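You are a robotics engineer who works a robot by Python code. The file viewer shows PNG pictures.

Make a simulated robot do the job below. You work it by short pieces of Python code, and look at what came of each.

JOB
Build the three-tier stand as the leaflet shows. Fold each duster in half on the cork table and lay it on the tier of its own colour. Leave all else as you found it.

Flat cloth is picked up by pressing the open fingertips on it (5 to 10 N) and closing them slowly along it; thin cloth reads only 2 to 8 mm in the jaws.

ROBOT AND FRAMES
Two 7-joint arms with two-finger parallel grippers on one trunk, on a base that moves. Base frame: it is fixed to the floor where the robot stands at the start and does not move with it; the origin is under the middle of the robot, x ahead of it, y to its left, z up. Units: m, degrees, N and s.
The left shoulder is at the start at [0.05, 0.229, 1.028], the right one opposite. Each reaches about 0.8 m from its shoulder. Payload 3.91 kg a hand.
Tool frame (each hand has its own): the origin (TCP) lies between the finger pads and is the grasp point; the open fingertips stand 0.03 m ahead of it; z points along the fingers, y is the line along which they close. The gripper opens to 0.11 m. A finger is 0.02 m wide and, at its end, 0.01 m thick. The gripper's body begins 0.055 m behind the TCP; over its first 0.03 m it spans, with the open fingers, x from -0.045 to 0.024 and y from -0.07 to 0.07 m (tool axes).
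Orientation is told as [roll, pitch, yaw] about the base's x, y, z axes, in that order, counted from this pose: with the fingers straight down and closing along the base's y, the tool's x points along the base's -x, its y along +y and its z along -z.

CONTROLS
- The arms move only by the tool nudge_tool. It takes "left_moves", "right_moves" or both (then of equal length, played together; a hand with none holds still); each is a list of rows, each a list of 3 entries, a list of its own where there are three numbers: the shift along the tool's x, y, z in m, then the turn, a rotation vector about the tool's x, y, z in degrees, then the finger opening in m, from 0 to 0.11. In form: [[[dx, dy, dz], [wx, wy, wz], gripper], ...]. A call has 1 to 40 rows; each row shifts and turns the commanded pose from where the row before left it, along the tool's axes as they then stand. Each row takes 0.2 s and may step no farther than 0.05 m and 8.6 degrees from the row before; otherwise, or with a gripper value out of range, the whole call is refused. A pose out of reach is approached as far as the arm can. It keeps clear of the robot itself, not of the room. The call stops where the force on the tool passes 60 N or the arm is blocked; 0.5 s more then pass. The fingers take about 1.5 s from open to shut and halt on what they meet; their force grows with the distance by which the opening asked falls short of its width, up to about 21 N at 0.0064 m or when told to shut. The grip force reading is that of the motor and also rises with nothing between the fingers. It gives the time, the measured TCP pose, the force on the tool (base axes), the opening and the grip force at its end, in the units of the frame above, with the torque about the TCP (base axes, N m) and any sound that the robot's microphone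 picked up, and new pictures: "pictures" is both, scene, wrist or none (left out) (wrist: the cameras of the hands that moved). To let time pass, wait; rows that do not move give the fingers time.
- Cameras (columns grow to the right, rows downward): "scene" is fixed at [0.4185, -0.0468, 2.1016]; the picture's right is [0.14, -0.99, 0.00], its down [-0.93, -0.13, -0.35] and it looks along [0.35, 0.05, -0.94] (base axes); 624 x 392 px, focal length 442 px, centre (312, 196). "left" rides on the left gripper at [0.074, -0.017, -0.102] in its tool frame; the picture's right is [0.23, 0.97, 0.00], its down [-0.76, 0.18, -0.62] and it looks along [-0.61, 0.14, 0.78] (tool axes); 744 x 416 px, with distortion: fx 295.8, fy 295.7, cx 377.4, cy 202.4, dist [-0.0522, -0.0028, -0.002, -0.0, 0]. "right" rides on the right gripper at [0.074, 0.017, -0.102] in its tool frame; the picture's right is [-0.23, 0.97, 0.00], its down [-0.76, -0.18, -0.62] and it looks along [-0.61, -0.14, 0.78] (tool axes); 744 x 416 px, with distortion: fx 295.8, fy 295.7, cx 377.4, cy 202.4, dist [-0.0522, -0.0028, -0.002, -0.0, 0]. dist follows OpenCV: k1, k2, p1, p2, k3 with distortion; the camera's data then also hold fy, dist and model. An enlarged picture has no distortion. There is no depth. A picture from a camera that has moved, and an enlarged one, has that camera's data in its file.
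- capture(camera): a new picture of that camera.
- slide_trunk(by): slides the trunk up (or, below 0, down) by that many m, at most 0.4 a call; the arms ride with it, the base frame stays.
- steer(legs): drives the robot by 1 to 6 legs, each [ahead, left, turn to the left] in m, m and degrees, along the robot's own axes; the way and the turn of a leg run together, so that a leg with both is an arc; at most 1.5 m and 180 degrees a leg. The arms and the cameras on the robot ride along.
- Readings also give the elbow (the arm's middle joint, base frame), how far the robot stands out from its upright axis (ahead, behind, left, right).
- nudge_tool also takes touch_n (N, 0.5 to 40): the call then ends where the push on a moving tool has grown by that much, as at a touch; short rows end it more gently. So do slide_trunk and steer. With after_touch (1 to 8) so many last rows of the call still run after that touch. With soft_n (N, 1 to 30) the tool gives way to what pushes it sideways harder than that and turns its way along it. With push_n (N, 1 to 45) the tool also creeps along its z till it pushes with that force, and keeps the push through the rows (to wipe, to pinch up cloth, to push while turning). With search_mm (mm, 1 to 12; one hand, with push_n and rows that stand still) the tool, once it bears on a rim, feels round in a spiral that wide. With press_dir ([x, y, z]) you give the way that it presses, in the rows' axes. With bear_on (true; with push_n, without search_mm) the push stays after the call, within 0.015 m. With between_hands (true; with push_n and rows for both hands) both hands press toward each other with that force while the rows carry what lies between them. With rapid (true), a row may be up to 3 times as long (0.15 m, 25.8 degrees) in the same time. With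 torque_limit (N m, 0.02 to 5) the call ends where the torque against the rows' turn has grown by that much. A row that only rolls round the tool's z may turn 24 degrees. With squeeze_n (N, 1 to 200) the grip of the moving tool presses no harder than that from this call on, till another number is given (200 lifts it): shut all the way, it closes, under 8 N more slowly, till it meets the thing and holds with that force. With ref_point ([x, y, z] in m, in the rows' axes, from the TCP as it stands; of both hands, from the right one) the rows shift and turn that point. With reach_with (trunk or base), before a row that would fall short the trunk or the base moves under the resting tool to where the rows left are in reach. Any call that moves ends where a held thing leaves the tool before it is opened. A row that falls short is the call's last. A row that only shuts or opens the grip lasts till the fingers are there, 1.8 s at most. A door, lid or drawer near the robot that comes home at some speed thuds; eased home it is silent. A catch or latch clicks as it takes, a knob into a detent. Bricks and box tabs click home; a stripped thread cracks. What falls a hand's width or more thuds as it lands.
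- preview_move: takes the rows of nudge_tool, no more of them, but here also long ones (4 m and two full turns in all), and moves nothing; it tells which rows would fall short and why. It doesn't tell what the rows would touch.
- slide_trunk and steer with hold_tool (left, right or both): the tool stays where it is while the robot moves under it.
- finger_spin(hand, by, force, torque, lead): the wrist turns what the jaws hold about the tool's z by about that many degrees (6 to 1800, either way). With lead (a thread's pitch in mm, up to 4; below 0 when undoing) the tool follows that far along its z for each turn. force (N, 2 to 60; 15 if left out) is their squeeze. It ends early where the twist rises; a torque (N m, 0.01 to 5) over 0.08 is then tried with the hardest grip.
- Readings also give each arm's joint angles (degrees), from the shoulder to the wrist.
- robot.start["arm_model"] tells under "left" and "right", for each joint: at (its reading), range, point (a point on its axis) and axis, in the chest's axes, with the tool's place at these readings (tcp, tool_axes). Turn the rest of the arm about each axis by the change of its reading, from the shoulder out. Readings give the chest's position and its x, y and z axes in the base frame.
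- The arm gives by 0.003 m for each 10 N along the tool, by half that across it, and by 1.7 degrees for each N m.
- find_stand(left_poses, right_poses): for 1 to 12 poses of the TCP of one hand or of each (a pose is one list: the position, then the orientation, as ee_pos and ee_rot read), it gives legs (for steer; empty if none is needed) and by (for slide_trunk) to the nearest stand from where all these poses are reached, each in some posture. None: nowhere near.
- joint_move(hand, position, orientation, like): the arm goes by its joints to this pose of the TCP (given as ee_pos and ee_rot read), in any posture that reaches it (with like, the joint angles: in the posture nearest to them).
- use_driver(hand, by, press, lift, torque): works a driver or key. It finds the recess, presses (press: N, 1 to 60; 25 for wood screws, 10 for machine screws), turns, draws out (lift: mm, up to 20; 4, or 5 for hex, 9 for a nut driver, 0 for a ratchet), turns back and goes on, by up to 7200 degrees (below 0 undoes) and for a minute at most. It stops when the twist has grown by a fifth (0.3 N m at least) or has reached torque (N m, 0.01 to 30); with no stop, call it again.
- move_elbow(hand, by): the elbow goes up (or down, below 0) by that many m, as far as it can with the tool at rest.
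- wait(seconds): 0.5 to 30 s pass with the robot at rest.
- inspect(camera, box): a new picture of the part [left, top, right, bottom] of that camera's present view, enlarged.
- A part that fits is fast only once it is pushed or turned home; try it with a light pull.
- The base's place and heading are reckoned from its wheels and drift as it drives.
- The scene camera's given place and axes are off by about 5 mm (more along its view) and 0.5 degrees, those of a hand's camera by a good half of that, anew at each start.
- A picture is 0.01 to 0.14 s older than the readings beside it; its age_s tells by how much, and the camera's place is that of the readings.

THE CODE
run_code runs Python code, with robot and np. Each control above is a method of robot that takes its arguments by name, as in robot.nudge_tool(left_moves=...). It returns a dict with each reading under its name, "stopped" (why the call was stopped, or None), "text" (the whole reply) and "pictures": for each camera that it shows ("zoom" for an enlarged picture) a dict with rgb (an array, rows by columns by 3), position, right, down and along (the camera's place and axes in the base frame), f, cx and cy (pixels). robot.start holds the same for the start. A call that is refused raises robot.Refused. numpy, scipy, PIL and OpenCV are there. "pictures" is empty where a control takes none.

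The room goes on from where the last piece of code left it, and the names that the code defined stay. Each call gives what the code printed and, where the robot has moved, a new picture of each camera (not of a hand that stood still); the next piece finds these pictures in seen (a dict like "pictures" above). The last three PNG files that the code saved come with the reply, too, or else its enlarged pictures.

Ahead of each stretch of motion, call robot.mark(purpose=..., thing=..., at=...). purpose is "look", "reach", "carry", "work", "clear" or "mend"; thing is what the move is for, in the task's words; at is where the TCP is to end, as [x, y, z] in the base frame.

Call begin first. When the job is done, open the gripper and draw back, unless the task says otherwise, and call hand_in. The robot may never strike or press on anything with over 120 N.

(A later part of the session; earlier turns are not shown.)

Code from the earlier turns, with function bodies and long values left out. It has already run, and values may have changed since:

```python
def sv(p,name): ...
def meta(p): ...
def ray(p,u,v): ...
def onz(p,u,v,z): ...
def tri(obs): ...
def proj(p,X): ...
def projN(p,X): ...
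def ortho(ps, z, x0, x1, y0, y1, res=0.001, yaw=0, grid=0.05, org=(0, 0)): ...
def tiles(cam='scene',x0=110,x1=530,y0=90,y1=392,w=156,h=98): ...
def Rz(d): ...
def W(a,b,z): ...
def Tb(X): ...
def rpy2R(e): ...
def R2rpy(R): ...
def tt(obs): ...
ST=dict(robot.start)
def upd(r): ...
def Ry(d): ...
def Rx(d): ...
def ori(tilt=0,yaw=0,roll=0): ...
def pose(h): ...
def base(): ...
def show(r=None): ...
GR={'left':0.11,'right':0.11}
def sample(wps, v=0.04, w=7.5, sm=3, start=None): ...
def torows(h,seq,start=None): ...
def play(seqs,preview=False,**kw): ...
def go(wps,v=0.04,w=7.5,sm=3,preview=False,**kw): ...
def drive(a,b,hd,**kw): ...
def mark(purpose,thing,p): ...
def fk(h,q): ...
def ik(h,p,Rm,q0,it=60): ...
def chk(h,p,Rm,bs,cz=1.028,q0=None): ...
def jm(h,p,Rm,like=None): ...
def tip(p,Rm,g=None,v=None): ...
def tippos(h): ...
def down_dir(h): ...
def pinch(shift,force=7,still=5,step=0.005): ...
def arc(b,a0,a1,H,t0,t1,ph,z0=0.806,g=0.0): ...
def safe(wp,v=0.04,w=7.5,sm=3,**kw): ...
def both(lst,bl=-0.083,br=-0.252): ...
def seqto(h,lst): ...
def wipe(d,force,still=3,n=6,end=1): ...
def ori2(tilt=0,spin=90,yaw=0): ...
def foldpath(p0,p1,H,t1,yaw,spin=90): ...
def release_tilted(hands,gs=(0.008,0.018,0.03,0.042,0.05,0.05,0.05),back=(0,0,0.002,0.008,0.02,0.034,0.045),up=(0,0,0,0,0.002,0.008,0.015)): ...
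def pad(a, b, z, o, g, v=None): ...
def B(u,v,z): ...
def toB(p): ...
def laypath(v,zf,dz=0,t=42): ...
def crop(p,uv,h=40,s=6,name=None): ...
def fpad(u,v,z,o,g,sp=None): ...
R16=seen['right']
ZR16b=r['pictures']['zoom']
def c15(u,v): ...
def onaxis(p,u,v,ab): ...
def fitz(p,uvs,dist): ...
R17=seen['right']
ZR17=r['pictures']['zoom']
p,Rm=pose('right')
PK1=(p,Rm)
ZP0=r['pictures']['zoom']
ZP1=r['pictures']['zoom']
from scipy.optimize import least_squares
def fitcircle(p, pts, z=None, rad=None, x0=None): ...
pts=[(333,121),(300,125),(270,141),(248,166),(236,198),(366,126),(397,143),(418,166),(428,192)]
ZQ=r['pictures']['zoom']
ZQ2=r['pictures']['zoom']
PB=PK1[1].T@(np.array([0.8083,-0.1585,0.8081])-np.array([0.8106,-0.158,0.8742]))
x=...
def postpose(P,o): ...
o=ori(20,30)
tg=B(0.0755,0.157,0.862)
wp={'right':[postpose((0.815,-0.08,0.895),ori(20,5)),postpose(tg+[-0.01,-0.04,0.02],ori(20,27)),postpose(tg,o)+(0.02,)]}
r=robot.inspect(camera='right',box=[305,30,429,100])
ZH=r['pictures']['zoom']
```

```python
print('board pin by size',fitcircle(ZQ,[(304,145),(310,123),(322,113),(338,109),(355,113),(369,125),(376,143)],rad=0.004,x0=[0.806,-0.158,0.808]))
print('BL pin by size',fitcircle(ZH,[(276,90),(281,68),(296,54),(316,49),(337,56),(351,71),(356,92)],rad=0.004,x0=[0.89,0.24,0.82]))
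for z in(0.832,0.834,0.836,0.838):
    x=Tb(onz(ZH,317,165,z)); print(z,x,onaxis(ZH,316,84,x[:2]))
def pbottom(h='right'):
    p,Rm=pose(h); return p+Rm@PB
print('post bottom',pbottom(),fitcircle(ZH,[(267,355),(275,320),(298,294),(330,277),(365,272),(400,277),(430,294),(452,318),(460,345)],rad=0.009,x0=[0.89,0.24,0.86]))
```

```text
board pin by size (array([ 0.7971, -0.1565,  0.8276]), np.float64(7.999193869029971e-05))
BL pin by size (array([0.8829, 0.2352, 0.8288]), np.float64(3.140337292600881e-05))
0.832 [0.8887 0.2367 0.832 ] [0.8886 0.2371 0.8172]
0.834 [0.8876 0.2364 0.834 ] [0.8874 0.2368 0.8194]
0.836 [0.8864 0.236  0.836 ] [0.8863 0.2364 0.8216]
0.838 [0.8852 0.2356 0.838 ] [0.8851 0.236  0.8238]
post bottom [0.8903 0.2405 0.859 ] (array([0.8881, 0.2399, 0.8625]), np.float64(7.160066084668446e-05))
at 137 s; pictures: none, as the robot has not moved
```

```python
def seat(h='right',force=20,mm=4,rows=6):
    p,Rm=pose(h)
    return play({h:[(p,Rm,GR[h])]*rows},push_n=force,search_mm=mm,press_dir=down_dir(h))
mark('work','post',(0.889,0.238,0.886))
r=safe({'right':[postpose((0.8872,0.2363,0.85),o),postpose((0.8872,0.2363,0.838),o)]},v=0.01,sm=2); show(r); print(pbottom())
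r=robot.inspect(camera='right',box=[305,45,429,115]); sv(r['pictures']['zoom'],'a.png')
r=seat(); show(r); print(pbottom())
r=robot.inspect(camera='right',box=[305,45,429,115]); sv(r['pictures']['zoom'],'b.png')
```

```text
4 rows; every row is in reach
t 138.1 stopped: None
left p [0.3532 0.5788 0.9994] rpy [  0.2 -35.1  26.6] w 0.04 grip 0.0 F [-0.  -0.2  0.4] T [ 0.    0.02 -0.01] q [148.8, 89.7, -113.1, 143.1, -89.5, 90.5, -126.5] elb [0.012 0.665 1.041]
right p [0.8886 0.2372 0.9048] rpy [  0.1 -20.   30. ] w 0.0172 grip 21.1 F [-0.1  0.4  0.3] T [-0.08  0.01 -0.01] q [86.3, 28.4, -70.4, 59.0, 69.5, -85.2, 24.3] elb [ 0.648 -0.024  1.017]
base [ 0.187  0.152 26.3  ] chest z 1.0285
  > right joints allow a turn about the tool's z of: [150.0, -190.0]
[0.887  0.2355 0.8387]
t 144.8 stopped: stopped in row 6 (right hand): it sank and bears again, or is held from two sides; the commanded pose is now the measured one
left p [0.3527 0.5788 0.9996] rpy [  0.1 -35.1  26.6] w 0.04 grip 0.1 F [-0.1 -0.2  0.5] T [0.01 0.01 0.  ] q [148.9, 89.7, -113.0, 143.1, -89.5, 90.6, -126.5] elb [0.012 0.665 1.041]
right p [0.8926 0.2385 0.8778] rpy [  0.  -19.8  30. ] w 0.0172 grip 21.3 F [-1.1 -0.5  0.9] T [-0.06  0.05  0.01] q [83.5, 27.8, -69.8, 57.6, 67.9, -83.0, 23.5] elb [ 0.647 -0.02   1.003]
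base [ 0.187  0.152 26.3  ] chest z 1.0281
  > right joints allow a turn about the tool's z of: [150.0, -190.0]
  > the right tool went since the first touch: [0.0043, -0.0006, -0.0176]
  > stopped in row 6 (right hand): it sank and bears again, or is held from two sides; the commanded pose is now the measured one
[0.8908 0.2365 0.8117]
at 145 s; pictures: scene, right, a.png, b.png
```

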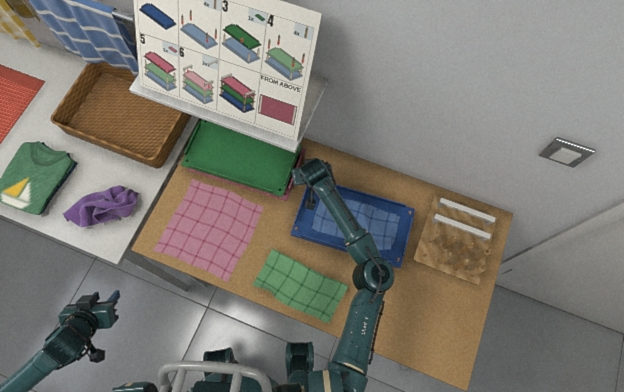

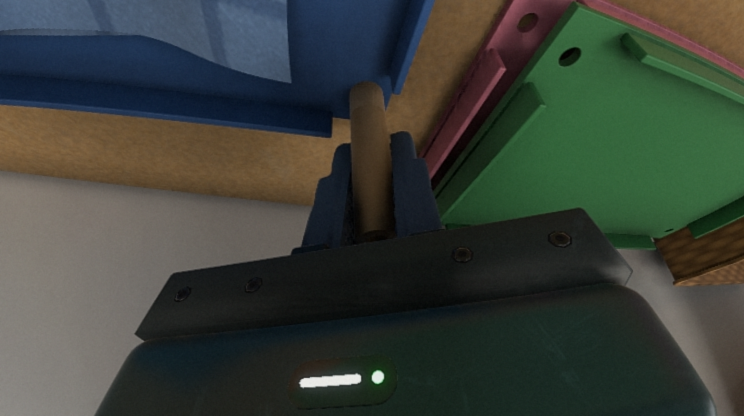

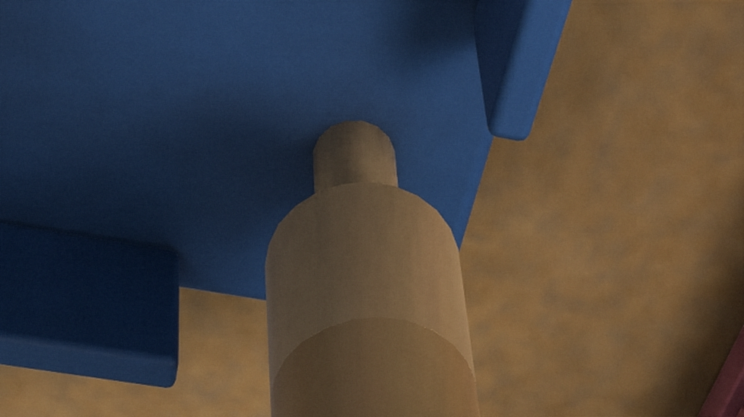

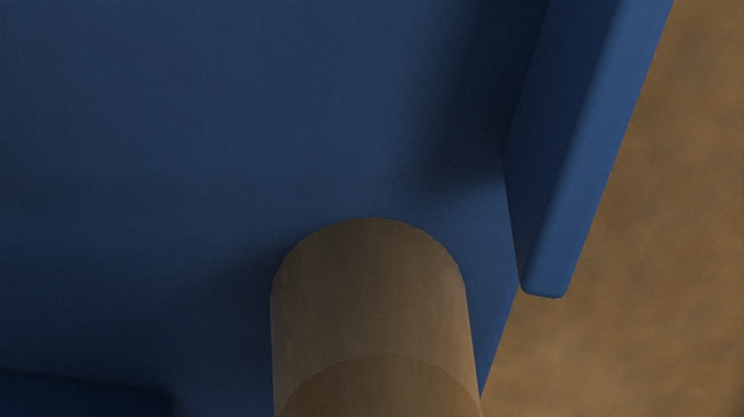

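```python
def pull(h='right',d=0.003,n=3.0):
    p,Rm=pose(h); f0=np.array(ST[h+'_ft_force'])
    r=play({h:[(p+[0,0,d*(i+1)/4],Rm,GR[h]) for i in range(4)]},touch_n=n)
    print('pull: moved',(pose(h)[0]-p).round(4),'dF',(np.array(ST[h+'_ft_force'])-f0).round(1),r['stopped'])
    return r
r=pull(); show(r)
r=robot.inspect(camera='right',box=[305,55,429,125]); sv(r['pictures']['zoom'],'b.png')
```

```text
pull: moved [ 0.0003 -0.      0.0015] dF [-1.6  0.4 -1.6] None
t 145.9 stopped: None
left p [0.3529 0.5789 0.9996] rpy [  0.2 -35.1  26.6] w 0.04 grip 0.1 F [-0.  -0.2  0.5] T [0.01 0.02 0.  ] q [148.8, 89.7, -113.1, 143.1, -89.5, 90.5, -126.5] elb [0.012 0.665 1.042]
right p [0.8929 0.2385 0.8793] rpy [  0.1 -19.6  30. ] w 0.0172 grip 20.3 F [-2.8 -0.5 -0.7] T [-0.05  0.12 -0.01] q [83.7, 27.6, -69.8, 57.3, 68.0, -83.3, 23.3] elb [ 0.647 -0.02   1.004]
base [ 0.187  0.152 26.3  ] chest z 1.0285
  > right joints allow a turn about the tool's z of: [150.0, -190.0]
at 146 s; pictures: scene, b.png
```

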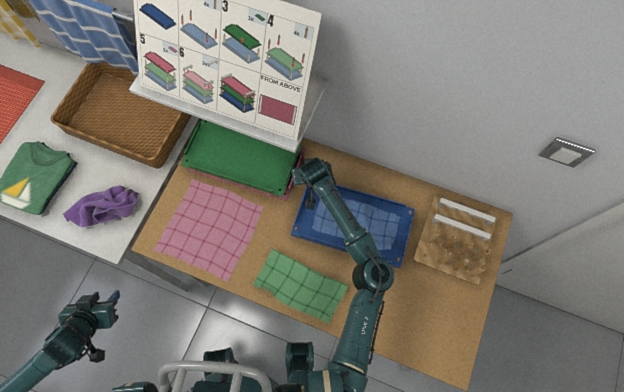

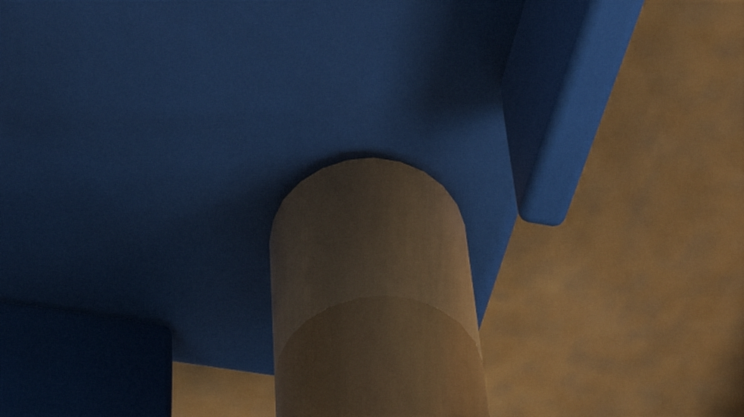

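```python
p0,Rm0=pose('right')
def step(h,d,rows=2,**kw):
    Rm=pose(h)[1]; dl=Rm.T@np.array(d,float)
    rr=[[[float(x) for x in dl],[0,0,0],GR[h]]]+[[[0,0,0],[0,0,0],GR[h]]]*rows
    return upd(robot.nudge_tool(**{h+'_moves':rr},**kw))
for i,d in enumerate([(-0.001,0,-0.003),(0,0,-0.002),(0,0,-0.002),(0,0,-0.002),(0,0,-0.002)]):
    r=step('right',d,rows=1)
    ex=[l for l in r['text'].split('\n') if 'sound' in l or 'hear' in l or 'click' in l]
    print(i,(pose('right')[0]-p0).round(4),Tb(ST['right_ft_force']).round(1),Tb(ST['right_torque']).round(2),ST['right_width'],ex,r['stopped'])
print(r['text'])
r=robot.inspect(camera='right',box=[305,55,429,125]); sv(r['pictures']['zoom'],'b.png')
```

```text
0 [-0.0004 -0.0004 -0.0016] [-0.9 -0.   0.3] [-0.07  0.04 -0.01] 0.0172 [] None
1 [-0.0005 -0.0004 -0.0016] [-0.3 -0.3  3.1] [-0.11  0.03 -0.01] 0.0172 [] None
2 [-0.0006 -0.0005 -0.0016] [-0.  -0.8  5.9] [-0.1   0.07  0.  ] 0.0172 [] None
3 [-0.0006 -0.0005 -0.0016] [ 0.2 -1.1  8.9] [-0.13  0.11  0.01] 0.0172 [] None
4 [-0.0007 -0.0005 -0.0016] [ 0.1 -1.6 11.7] [-0.13  0.12  0.02] 0.0172 [] None
t: 148.4
left_ee_pos: [0.4815, 0.4765, 0.9998]
left_ee_rot: [0.1, -35.1, 12.6]
left_ft_force: [-0.2, -0.2, 0.5]
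left_torque: [0.01, 0.01, 0.0]
left_width: 0.04
left_finger_force: 0.0
left_joint angles: [148.8, 89.8, -113.1, 143.1, -89.6, 90.5, -126.5]
left_elbow: [0.172, 0.642, 1.0411]
right_ee_pos: [0.9233, 0.0151, 0.8777]
right_ee_rot: [0.0, -20.2, 16.0]
right_ft_force: [-0.3, -1.6, 11.7]
right_torque: [-0.1, 0.15, 0.02]
right_width: 0.0172
right_finger_force: 21.3
right_joint angles: [83.2, 28.0, -69.6, 58.1, 67.5, -82.7, 23.7]
right_elbow: [0.6229, -0.178, 1.002]
right joints allow a turn about the tool's z of: [150.0, -190.0]
trunk travel left (down, up): [-0.249, 0.254]
robot x, y, heading: [0.2181, 0.1024, 12.3]
stands out: [0.69, 0.3, 0.6, 0.43]
chest position: [0.2212, 0.1009, 1.0287]
chest axes: [[0.9767, 0.2144, 0.0013], [-0.2144, 0.9768, -0.0003], [-0.0014, 0.0, 1.0]]
at 148 s; pictures: scene, b.png
```

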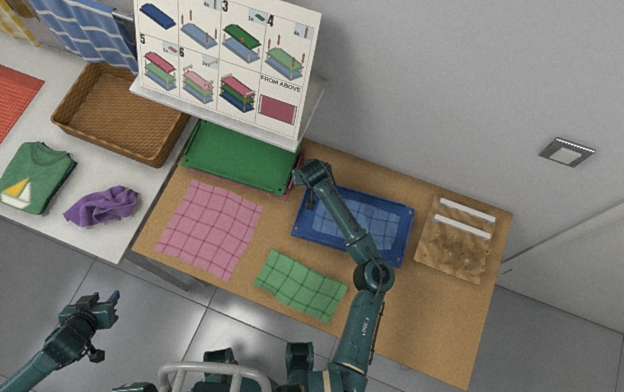

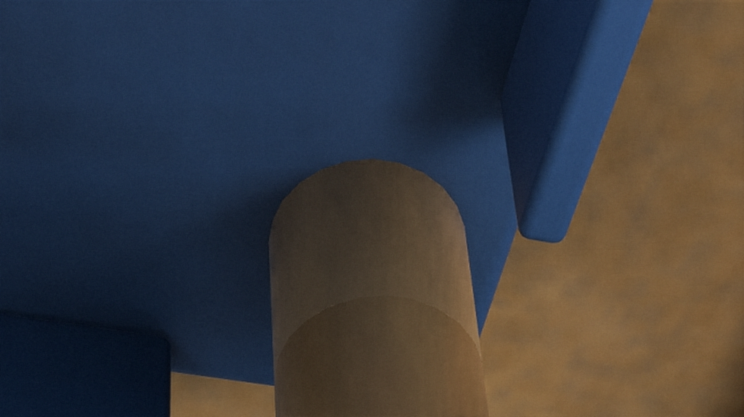

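```python
def sounds(r): return [l for l in r['text'].split('\n') if any(k in l.lower() for k in('sound','hear','click','thud','micro','crack'))]
for i,d in enumerate([(0,0,-0.003)]*4):
    r=step('right',d,rows=1)
    print(i,(pose('right')[0]-p0).round(4),Tb(ST['right_ft_force']).round(1),Tb(ST['right_torque']).round(2),ST['right_width'],sounds(r),r['stopped'])
    if pose('right')[0][2]-p0[2]<-0.005: break
r=robot.inspect(camera='right',box=[305,55,429,125]); sv(r['pictures']['zoom'],'b.png')
```

```text
0 [-0.0009 -0.0003 -0.0016] [-0.  -1.6 16.1] [-0.19  0.13  0.  ] 0.0172 [] None
1 [-0.0004 -0.0001 -0.0033] [ 1.3 -1.6 16.9] [-0.14  0.1   0.02] 0.0176 [] None
2 [-0.0005 -0.     -0.0066] [ 1.6 -1.4 17.3] [-0.09  0.08  0.02] 0.0174 [] None
at 150 s; pictures: scene, right, b.png
```

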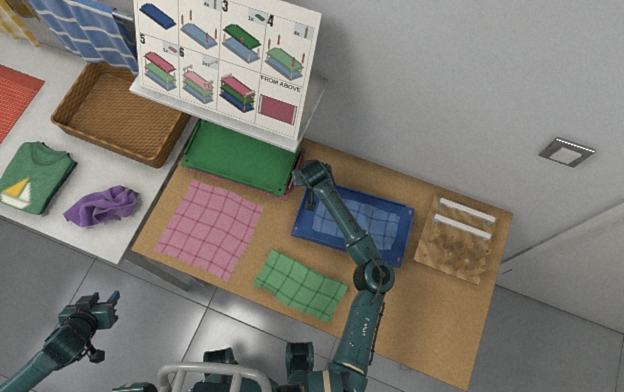

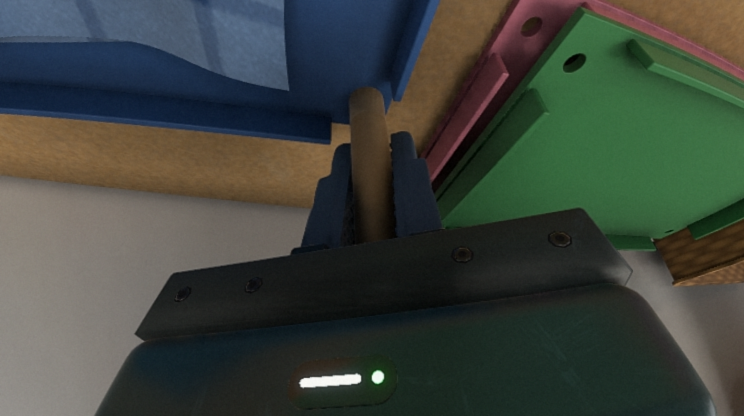

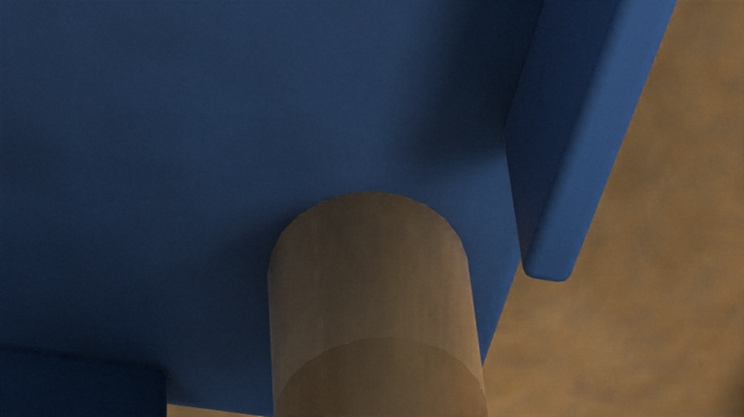

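```python
for i,d in enumerate([(0,0,-0.004)]*7):
    r=step('right',d,rows=1)
    print(i,(pose('right')[0]-p0).round(4),Tb(ST['right_ft_force']).round(1),Tb(ST['right_torque']).round(2),ST['right_width'],sounds(r),r['stopped'])
    if ST['right_ft_force'][2]>32 or pose('right')[0][2]-p0[2]<-0.02: break
r=robot.inspect(camera='right',box=[305,65,429,135]); sv(r['pictures']['zoom'],'b.png')
```

```text
0 [-0.0005 -0.0001 -0.0094] [ 0.1 -2.4 19.8] [-0.08  0.12  0.02] 0.0172 [] None
1 [-0.0008 -0.0003 -0.0093] [ 1.7 -2.5 24.9] [-0.04  0.11  0.04] 0.0172 [] None
2 [-0.0008 -0.0003 -0.0093] [ 3.  -1.8 30.9] [-0.14  0.24  0.05] 0.0172 [] None
3 [-0.0008 -0.0003 -0.0093] [ 3.  -3.  36.8] [-0.18  0.32  0.06] 0.0172 [] None
at 152 s; pictures: scene, b.png
```

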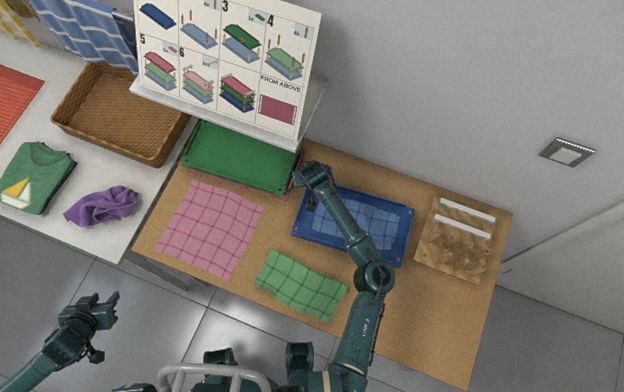

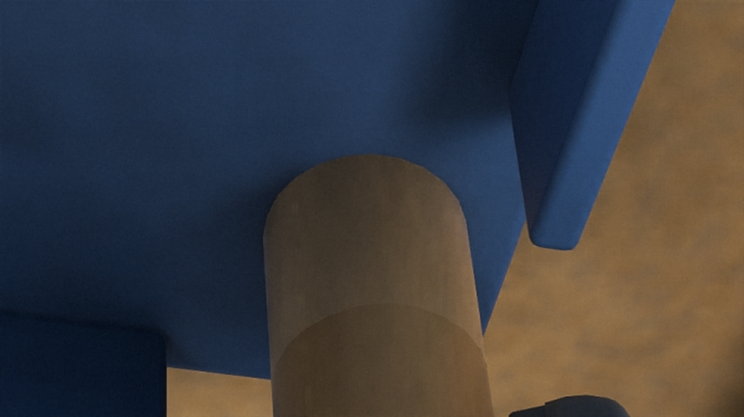

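```python
pz=pose('right')[0].copy()
Rm=pose('right')[1]; dl=[float(x) for x in Rm.T@np.array([0,0,0.0245/3])]
r=upd(robot.nudge_tool(right_moves=[[dl,[0,0,0],0.0]]*3+[[[0,0,0],[0,0,0],0.0]]*2)); print((pose('right')[0]-pz).round(4),Tb(ST['right_ft_force']).round(1))
r=step('right',(0,0,0.004),rows=2); print((pose('right')[0]-pz).round(4),Tb(ST['right_ft_force']).round(1),sounds(r))
r=robot.inspect(camera='right',box=[305,65,429,135]); sv(r['pictures']['zoom'],'b.png')
```

```text
[0.0007 0.0006 0.    ] [0.3 0.7 1.5]
[0.001  0.0002 0.003 ] [-0.1  0.3 -0.2] []
at 154 s; pictures: scene, right, b.png
```

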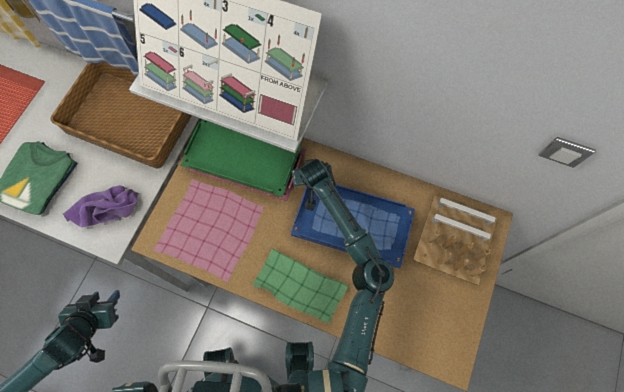

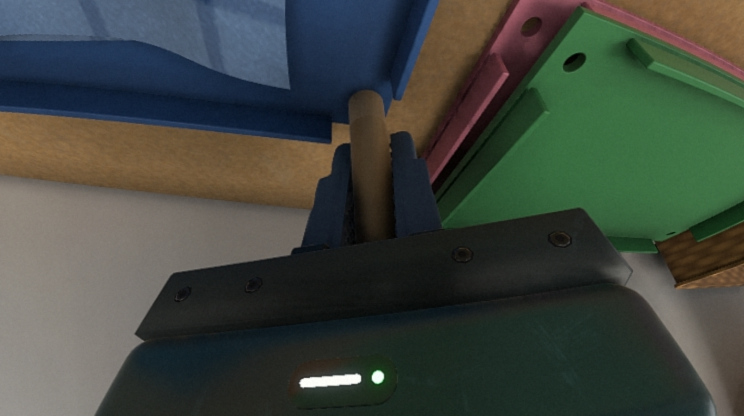

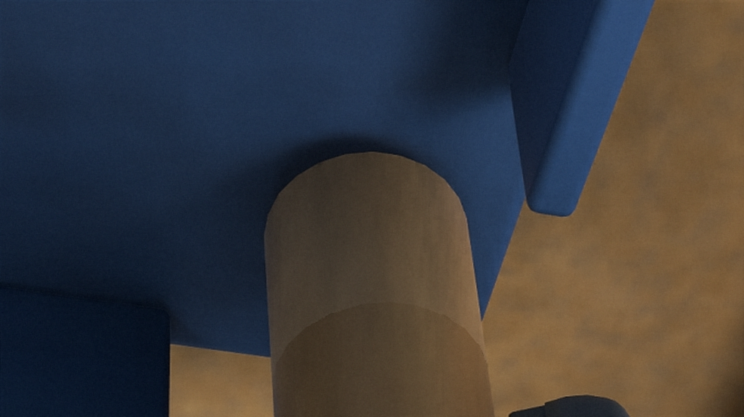

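```python
pz=pose('right')[0].copy(); Rm=pose('right')[1]
r=safe({'right':[(pz+[-0.0005,0,0.018],Rm,0.0),(pz+[-0.0005,0,0.0185],Rm,0.0),(pz+[-0.0005,0,-0.002],Rm,0.0)]},v=0.007,sm=2); print((pose('right')[0]-pz).round(4),Tb(ST['right_ft_force']).round(1),sounds(r))
dl=[float(x) for x in Rm.T@np.array([0,0,-0.018/4])]; up=[-x for x in dl]
r=upd(robot.nudge_tool(right_moves=[[dl,[0,0,0],0.0]]*4+[[[0,0,0],[0,0,0],0.0]]*2)); print((pose('right')[0]-pz).round(4),Tb(ST['right_ft_force']).round(1),sounds(r))
r=upd(robot.nudge_tool(right_moves=[[up,[0,0,0],0.0]]*4+[[[x*0.6 for x in up],[0,0,0],0.0]]+[[[0,0,0],[0,0,0],0.0]]*2)); print((pose('right')[0]-pz).round(4),Tb(ST['right_ft_force']).round(1),sounds(r))
r=robot.inspect(camera='right',box=[305,65,429,135]); sv(r['pictures']['zoom'],'b.png')
```

```text
7 rows; every row is in reach
[-0.0009  0.0002 -0.0027] [0.3 0.2 0. ] []
[-0.0011 -0.0003 -0.0032] [ 0.6 -4.  24.6] []
[-0.0008 -0.0001  0.0008] [ 0.1  0.3 -0.2] []
at 159 s; pictures: scene, b.png
```

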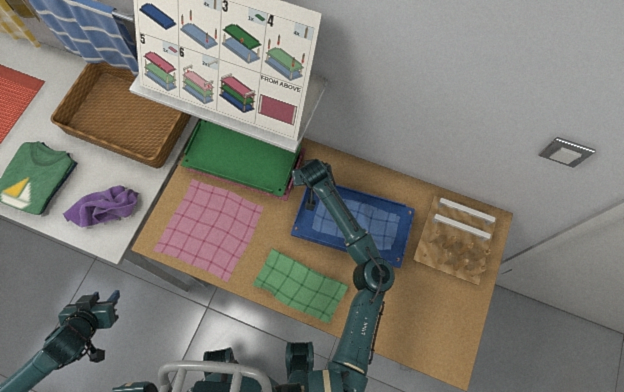

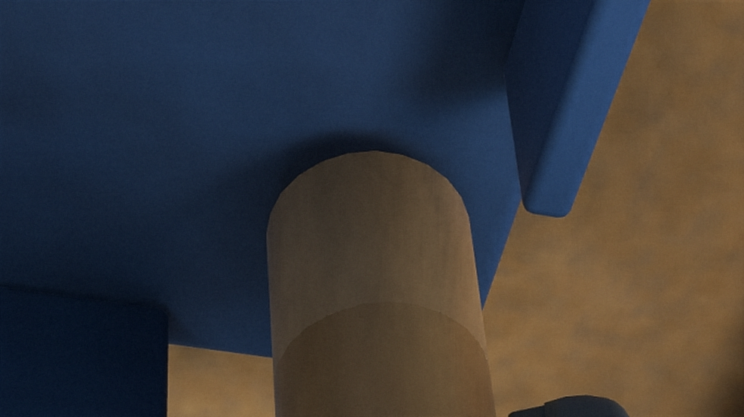

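```python
def letgo(h='right',g=0.034):
    p,Rm=pose(h); return play({h:[(p,Rm,g)]})
r=step('right',(0,0,-0.0055),rows=1); print(pose('right')[0],Tb(ST['right_ft_force']).round(1))
mark('clear','post',(0.84,0.2,0.96))
r=letgo()
p,Rm=pose('right'); f=Rz(30)@np.array([1.,0,0])
mark('reach','post',(0.8087,-0.2075,0.874))
o0=ori(20,0)
wp={'right':[(p+[0,0,0.012]-0.004*f,Rm,0.034,0.015),(p+[0,0,0.04]-0.05*f,Rm,0.034,0.03),((0.80,0.05,0.965),ori(20,15),0.034),((0.785,-0.19,0.968),o0,0.034),((0.790,-0.2075,0.945),o0,0.034,0.025)]}
r=safe(wp); show(r)
r=robot.inspect(camera='right',box=[270,20,490,240]); ZA=r['pictures']['zoom']; sv(ZA,'a.png')
r=robot.inspect(camera='scene',box=[285,165,389,235]); sv(r['pictures']['zoom'],'c.png')
```

```text
[0.892  0.2386 0.8698] [1.9 1.  3.3]
17 rows; every row is in reach
t 163.5 stopped: None
left p [0.3528 0.5789 0.9996] rpy [  0.1 -35.1  26.6] w 0.04 grip 0.1 F [ 0.  -0.2  0.4] T [0.   0.02 0.  ] q [148.9, 89.6, -113.0, 143.0, -89.4, 90.6, -126.5] elb [0.012 0.664 1.041]
right p [ 0.7893 -0.2106  0.9444] rpy [ -0.1 -20.4  -0.3] w 0.0342 grip 0.1 F [-0.2  0.3  0.1] T [-0.05 -0.02  0.  ] q [75.2, 98.2, -60.1, 96.7, 85.0, -86.6, 25.4] elb [ 0.455 -0.318  1.044]
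base [ 0.187  0.152 26.3  ] chest z 1.0274
  > right joints allow a turn about the tool's z of: [140.0, -190.0]
at 164 s; pictures: scene, right, a.png, c.png
```

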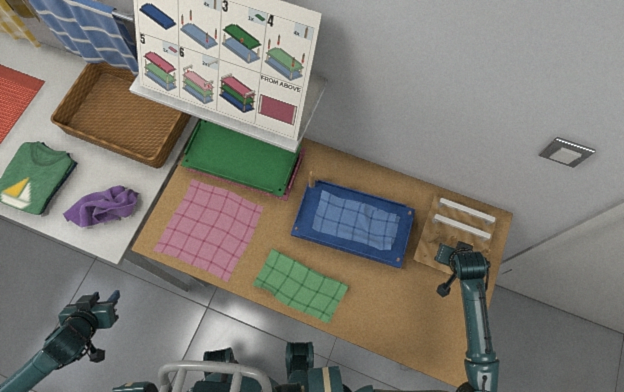

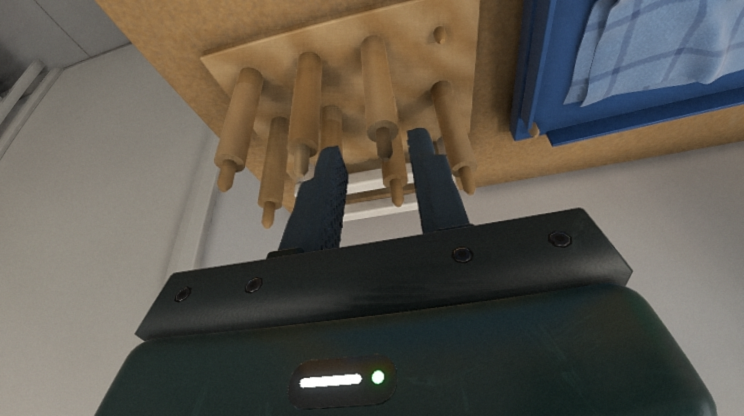

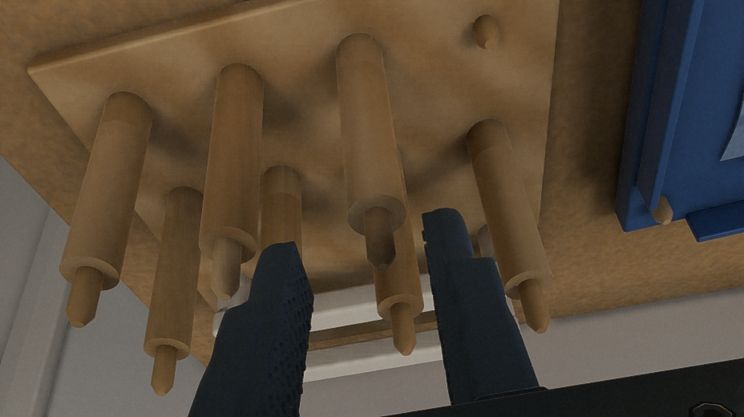

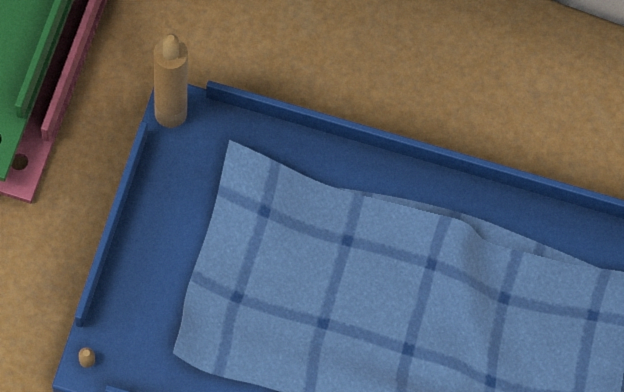

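```python
def pick_post(sh,o=None):
    o=ori(20,0) if o is None else o
    P=np.array([sh[0]+0.0019,sh[1]-0.001,0.874])
    r=safe({'right':[(P+[-0.005,0,0.035],o,0.034),(P,o,0.034,0.015)]},v=0.02)
    p,Rm=pose('right'); r=play({'right':[(p,Rm,0.0)]}); print('grip',ST['right_width'],pose('right')[0],Tb(ST['right_ft_force']).round(1))
    return pose('right')
sh=Tb(onz(ZA,377,215,0.8904)); print(sh,Tb(onz(ZA,527,283,0.8904)),Tb(onz(ZA,229,244,0.8904)),Tb(onz(ZA,89,273,0.8904)))
print('BR tip',Tb(onz(ZA,667,222,0.832)))
p,Rm=pick_post(sh)
ZG=robot.inspect(camera='right',box=[305,45,429,115])['pictures']['zoom']; sv(ZG,'b.png')
mark('carry','post',(0.915,-0.077,0.884))
o=ori(20,0); tg=np.array([0.913,-0.077,0.850])
wp={'right':[(p+[0,0,0.035],Rm,0.0,0.014),postpose((0.805,-0.18,0.875),o)+(0.025,),postpose((0.82,-0.095,0.882),o),postpose(tg+[-0.012,0,0.022],o),postpose(tg,o)+(0.018,)]}
r=safe(wp,v=0.03); show(r)
ZH=robot.inspect(camera='right',box=[305,35,429,105])['pictures']['zoom']; sv(ZH,'a.png')
```

```text
[ 0.809  -0.2072  0.8904] [ 0.8608 -0.1593  0.8904] [ 0.8075 -0.2562  0.8904] [ 0.8066 -0.3063  0.8904]
BR tip [ 0.9149 -0.0761  0.832 ]
7 rows; every row is in reach
grip 0.0172 [ 0.8106 -0.2076  0.8739] [-0.2  1.1  0.1]
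14 rows; every row is in reach
t 169.2 stopped: None
left p [0.3529 0.5789 0.9996] rpy [  0.2 -35.1  26.6] w 0.04 grip 0.2 F [-0.2 -0.1  0.6] T [-0.01 -0.    0.  ] q [148.7, 89.8, -113.0, 143.2, -89.6, 90.5, -126.5] elb [0.012 0.665 1.042]
right p [ 0.9163 -0.077   0.9166] rpy [  0.2 -19.9  -0.4] w 0.0172 grip 21.1 F [-0.4  0.5  0.2] T [-0.08 -0.05 -0.02] q [81.5, 64.3, -63.8, 70.9, 70.2, -88.8, 29.7] elb [ 0.593 -0.208  1.015]
base [ 0.187  0.152 26.3  ] chest z 1.0288
  > right joints allow a turn about the tool's z of: [140.0, -200.0]
at 169 s; pictures: scene, right, b.png, a.png
```

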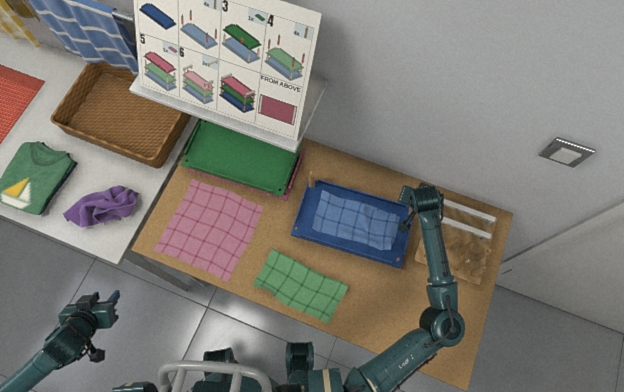

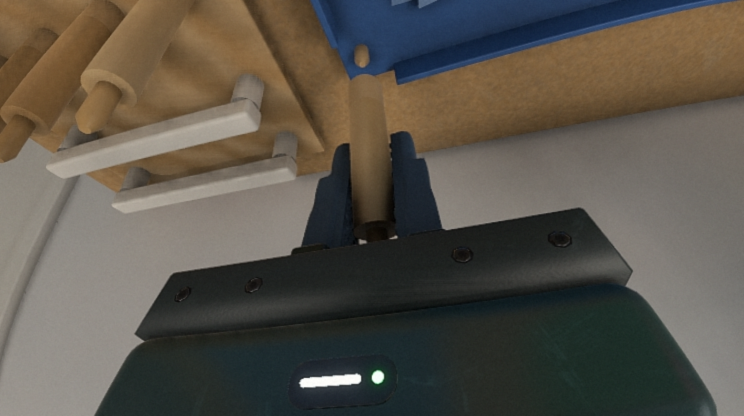

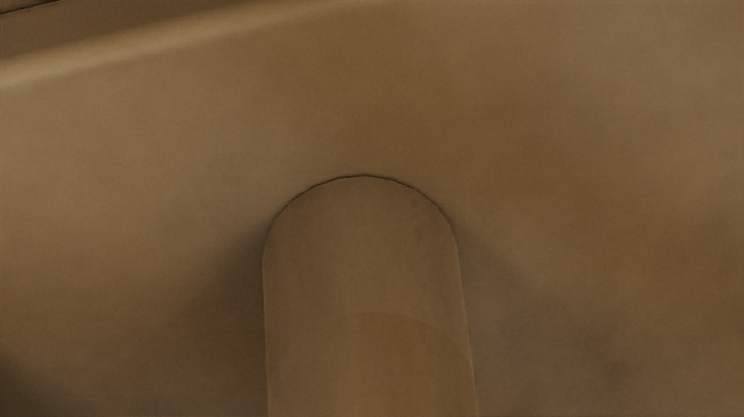

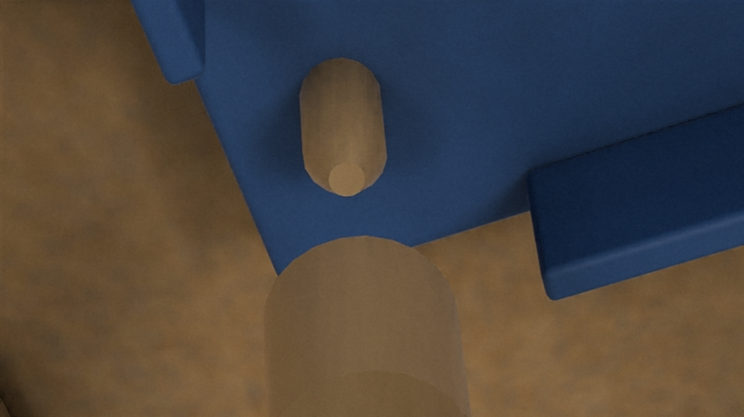

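```python
APEX0=None
def bottom_now(Z,apex):
    # lower end of the held post from the apex of its arc; reference: the first post
    global APEX0
    p,Rm=pose('right'); nb=p+Rm@PB
    if APEX0 is None:
        APEX0=PK1[1].T@(Tb(onz(ZP0,333,121,0.8081))-np.array([0.8106,-0.158,0.8742]))
    ref=p+Rm@APEX0; got=Tb(onz(Z,*apex,ref[2]))
    return nb+(got-ref)
def insert(Z,tipuv,apex,ztip,zseat,n=5):
    Q=Tb(onz(Z,*tipuv,ztip)); P=bottom_now(Z,apex); p,Rm=pose('right')
    d=Q-P; print('pin',Q,'bottom',P,'shift',d[:2])
    tp=p+[d[0],d[1],0]
    z1=p[2]+(ztip+0.004-P[2]); z2=p[2]+(zseat-0.005-P[2])
    sq=[(np.r_[tp[:2],(p[2]+z1)/2],Rm,0.0),(np.r_[tp[:2],z1],Rm,0.0)]
    m=int(np.ceil((z1-z2)/0.004)); sq+=[(np.r_[tp[:2],z1+(z2-z1)*(i+1)/m],Rm,0.0) for i in range(m)]
    r=play({'right':sq},touch_n=n)
    zb=P[2]+pose('right')[0][2]-p[2]
    print('bottom z %.4f (seat %.4f)'%(zb,zseat),'dev',(pose('right')[0]-tp)[:2],'F',Tb(ST['right_ft_force']).round(1),r['stopped'],sounds(r))
    return zb
mark('work','post',(0.915,-0.077,0.884))
zb=insert(ZH,(346,179),(362,236),0.832,0.8175)
r=robot.inspect(camera='right',box=[305,45,429,115]); sv(r['pictures']['zoom'],'a.png')
```

```text
pin [ 0.9107 -0.0771  0.832 ] bottom [ 0.9134 -0.0774  0.8505] shift [-0.0027  0.0003]
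bottom z 0.8161 (seat 0.8175) dev [ 0.0006 -0.0003] F [0.7 0.2 1. ] stopped in row 8 (right hand): the force on the tool changed by as much as was asked; the commanded pose now lies on the row's line, as far along as the tool got []
at 172 s; pictures: scene, right, a.png
```

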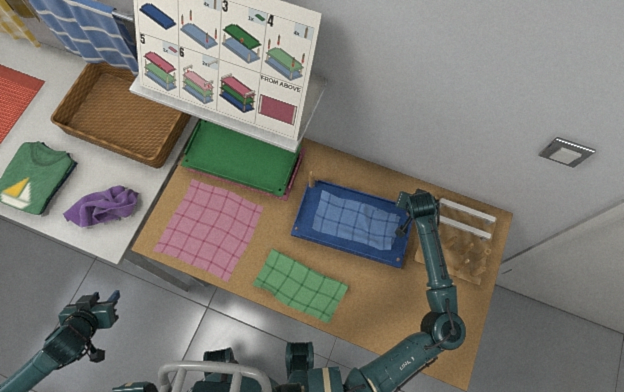

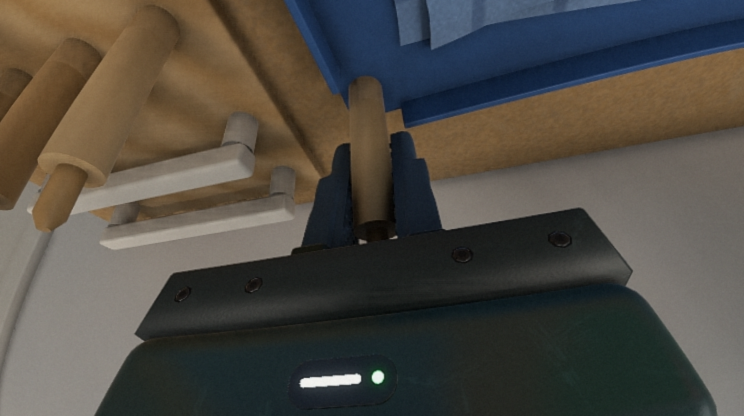

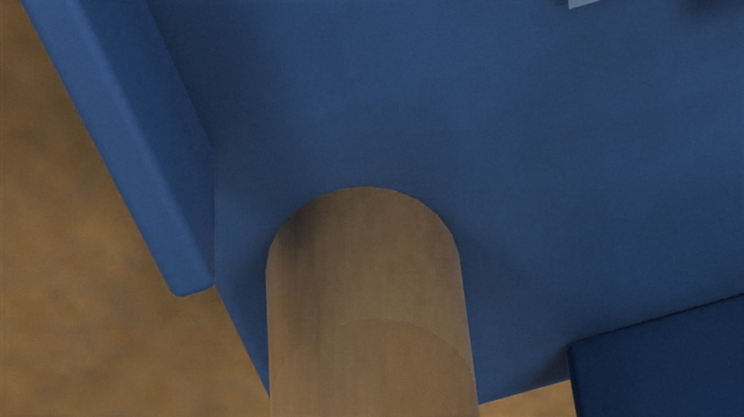

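```python
pz=pose('right')[0].copy(); Rm=pose('right')[1]
def rows_z(h,ds):
    Rm=pose(h)[1]; return [[[float(x) for x in Rm.T@np.array([0,0,d])],[0,0,0],GR[h]] for d in ds]
r=upd(robot.nudge_tool(right_moves=rows_z('right',[-0.004,-0.004,0,0.004,0.004,0.003,0,0]))); print((pose('right')[0]-pz).round(4),Tb(ST['right_ft_force']).round(1),sounds(r))
r=upd(robot.nudge_tool(right_moves=rows_z('right',[-0.0035]))); print((pose('right')[0]-pz).round(4),Tb(ST['right_ft_force']).round(1),sounds(r))
```

```text
[-0.      0.0002  0.0027] [ 0.6  0.2 -0.4] []
[ 0.0001  0.0004 -0.0001] [ 1.1 -0.2  0.7] []
at 174 s; pictures: scene
```

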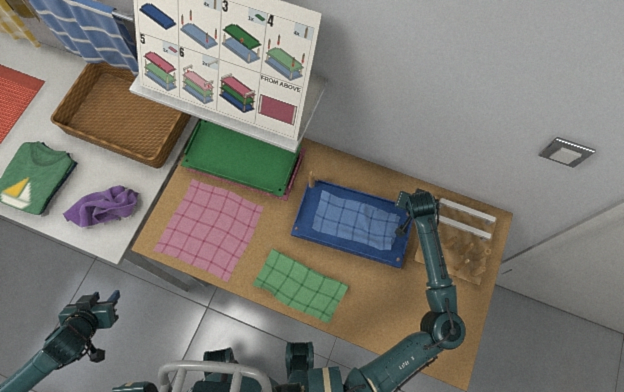

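```python
def pick_post2(pre,sh,o=None,v=0.04):
    o=ori(20,0) if o is None else o
    P=np.array([sh[0]+0.0019,sh[1]-0.001,0.874])
    r=safe({'right':pre+[(P+[-0.018,0,0.085],o,0.034),(P+[-0.008,0,0.045],o,0.034,0.022),(P,o,0.034,0.016)]},v=v)
    p,Rm=pose('right'); err=p-P
    if np.abs(err[:2]).max()>0.0025: print('off by',err); r=safe({'right':[(P,o,0.034)]},sm=1)
    p,Rm=pose('right'); r=play({'right':[(p,Rm,0.0)]}); print('grip',ST['right_width'],pose('right')[0],Tb(ST['right_ft_force']).round(1))
    return pose('right')
mark('clear','post',(0.87,-0.08,0.95))
r=letgo(); p,Rm=pose('right')
mark('reach','post',(0.863,-0.16,0.874))
p,Rm=pick_post2([(p+[-0.004,0,0.015],Rm,0.034,0.015),(p+[-0.045,0,0.062],Rm,0.034,0.03),(p+[-0.058,-0.02,0.08],Rm,0.034,0.03)],(0.8603,-0.159))
mark('carry','post',(0.741,0.227,0.884))
o=ori(20,20); tg=np.array([0.7388,0.2262,0.850])
wp={'right':[(p+[0,0,0.035],Rm,0.0,0.014),postpose((0.835,-0.15,0.875),ori(20,0))+(0.025,),postpose((0.79,-0.06,0.885),ori(20,5)),postpose(tg+[0.0,-0.03,0.025],o),postpose(tg,o)+(0.018,)]}
r=safe(wp,v=0.04); show(r)
ZH=robot.inspect(camera='right',box=[305,35,429,105])['pictures']['zoom']; sv(ZH,'a.png')
```

```text
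13 rows; every row is in reach
grip 0.0172 [ 0.8633 -0.1603  0.8742] [ 0.  -0.2 -0.2]
18 rows; every row is in reach
t 182.4 stopped: None
left p [0.3529 0.5789 0.9996] rpy [  0.2 -35.1  26.6] w 0.04 grip 0.2 F [0.  0.  0.3] T [-0.01  0.01 -0.02] q [148.7, 89.7, -112.9, 143.1, -89.5, 90.6, -126.5] elb [0.012 0.664 1.041]
right p [0.7404 0.2282 0.9166] rpy [  0.2 -20.2  20.1] w 0.017 grip 21.4 F [-0.1  0.3  0. ] T [-0.05 -0.01  0.  ] q [82.1, 38.4, -67.4, 100.6, 68.3, -99.5, 62.2] elb [ 0.643 -0.079  1.001]
base [ 0.187  0.152 26.3  ] chest z 1.0284
  > right joints allow a turn about the tool's z of: [120.0, -230.0]
at 182 s; pictures: scene, right, a.png
```

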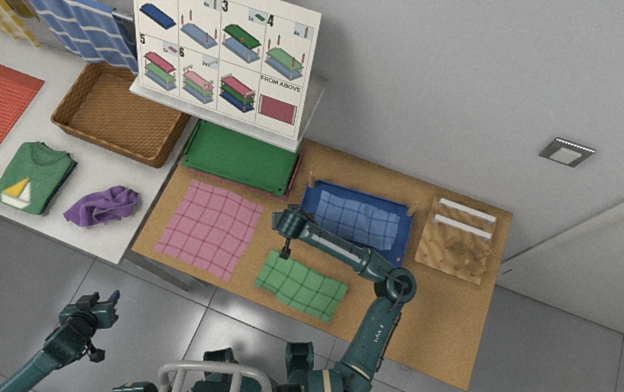

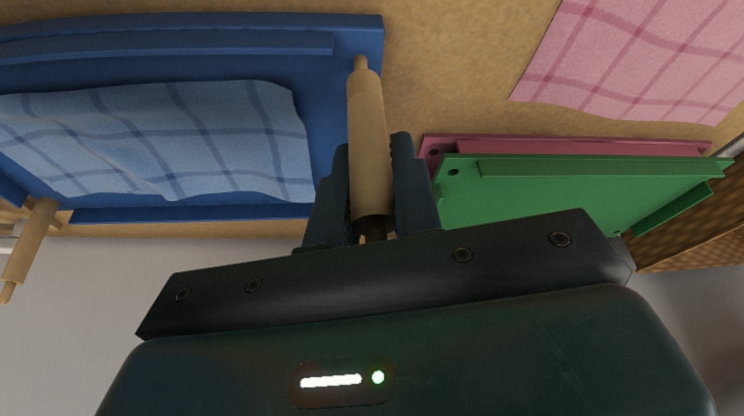

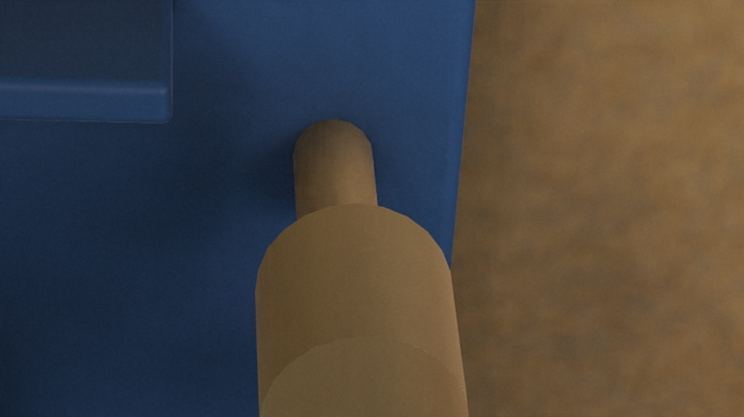

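```python
c,e=fitcircle(ZH,[(293,158),(297,141),(310,127),(332,120),(353,125),(367,138),(373,155)],z=0.8168,x0=[0.742,0.226,0.004]); print(c,e)
c2=least_squares(lambda x:[np.linalg.norm(Tb(onz(ZH,u,v,0.8168))[:2]-x)-0.0044 for u,v in[(293,158),(297,141),(310,127),(332,120),(353,125),(367,138),(373,155)]],[0.742,0.226],x_scale=0.001).x; print(c2)
uv=proj(ZH,W(c2[0],c2[1],0.8315))
mark('work','post',(0.746,0.228,0.883))
zb=insert(ZH,uv,(353,203),0.8315,0.8168)
r=robot.inspect(camera='right',box=[305,45,429,115]); sv(r['pictures']['zoom'],'a.png')
```

```text
[0.7429 0.2263 0.0043] 1.4719967539452046e-05
[0.743  0.2263]
pin [0.743  0.2263 0.8315] bottom [0.7348 0.2257 0.8505] shift [0.0082 0.0006]
bottom z 0.8174 (seat 0.8168) dev [-0.0005 -0.0003] F [0.  0.  0.5] stopped in row 8 (right hand): the force on the tool changed by as much as was asked; the commanded pose now lies on the row's line, as far along as the tool got []
at 185 s; pictures: scene, right, a.png
```

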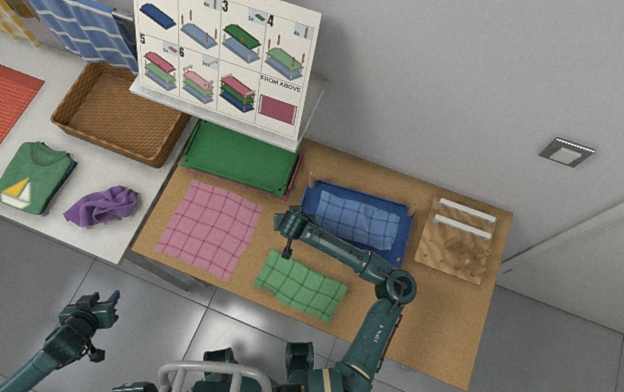

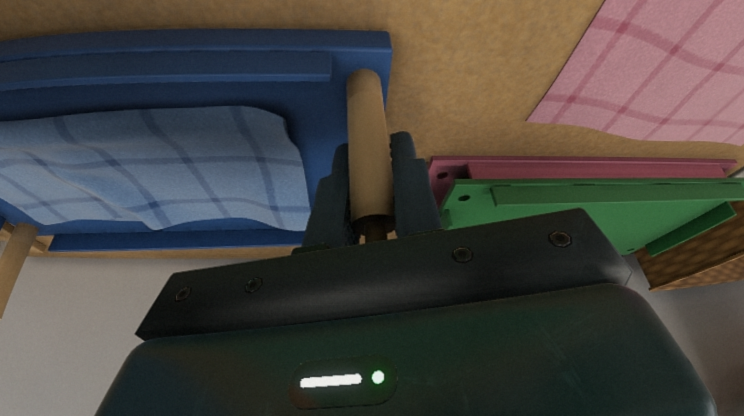

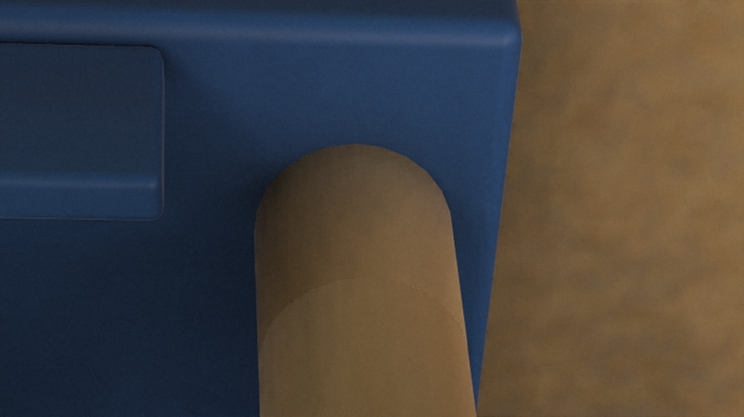

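```python
mark('clear','post',(0.70,0.21,0.94))
r=letgo(); p,Rm=pose('right'); f=Rz(20)@np.array([1.,0,0])
mark('reach','post',(0.809,-0.257,0.874))
p,Rm=pick_post2([(p+[0,0,0.012]-0.005*f,Rm,0.034,0.015),(p+[0,0,0.04]-0.05*f,Rm,0.034,0.03),((0.72,0.05,0.95),ori(20,10),0.034),((0.765,-0.235,0.965),ori(20,0),0.034)],(0.8065,-0.256))
mark('carry','post',(0.765,-0.087,0.884))
o=ori(20,0); tg=np.array([0.7645,-0.087,0.853])
wp={'right':[(p+[0,0,0.035],Rm,0.0,0.014),postpose((0.785,-0.24,0.868),o)+(0.025,),postpose(tg+[0.0,-0.025,0.02],o),postpose(tg,o)+(0.018,)]}
r=safe(wp,v=0.035); show(r)
ZH=robot.inspect(camera='right',box=[305,35,429,105])['pictures']['zoom']; sv(ZH,'a.png')
```

```text
22 rows; every row is in reach
grip 0.0172 [ 0.8072 -0.2565  0.8746] [-0.5  0.5 -0.1]
12 rows; every row is in reach
t 194.2 stopped: None
left p [0.3528 0.5789 0.9996] rpy [  0.2 -35.1  26.6] w 0.04 grip 0.2 F [0.  0.  0.4] T [-0.02  0.01 -0.01] q [148.7, 89.7, -112.9, 143.1, -89.5, 90.6, -126.5] elb [0.012 0.664 1.041]
right p [ 0.767  -0.0863  0.9188] rpy [  0.2 -19.7  -0.3] w 0.0172 grip 21.1 F [-0.2  0.1 -0.4] T [-0.02 -0.04  0.01] q [70.7, 88.7, -57.2, 111.6, 79.8, -89.6, 48.4] elb [ 0.499 -0.297  1.031]
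base [ 0.187  0.152 26.3  ] chest z 1.0283
  > right joints allow a turn about the tool's z of: [120.0, -220.0]
at 194 s; pictures: scene, right, a.png
```

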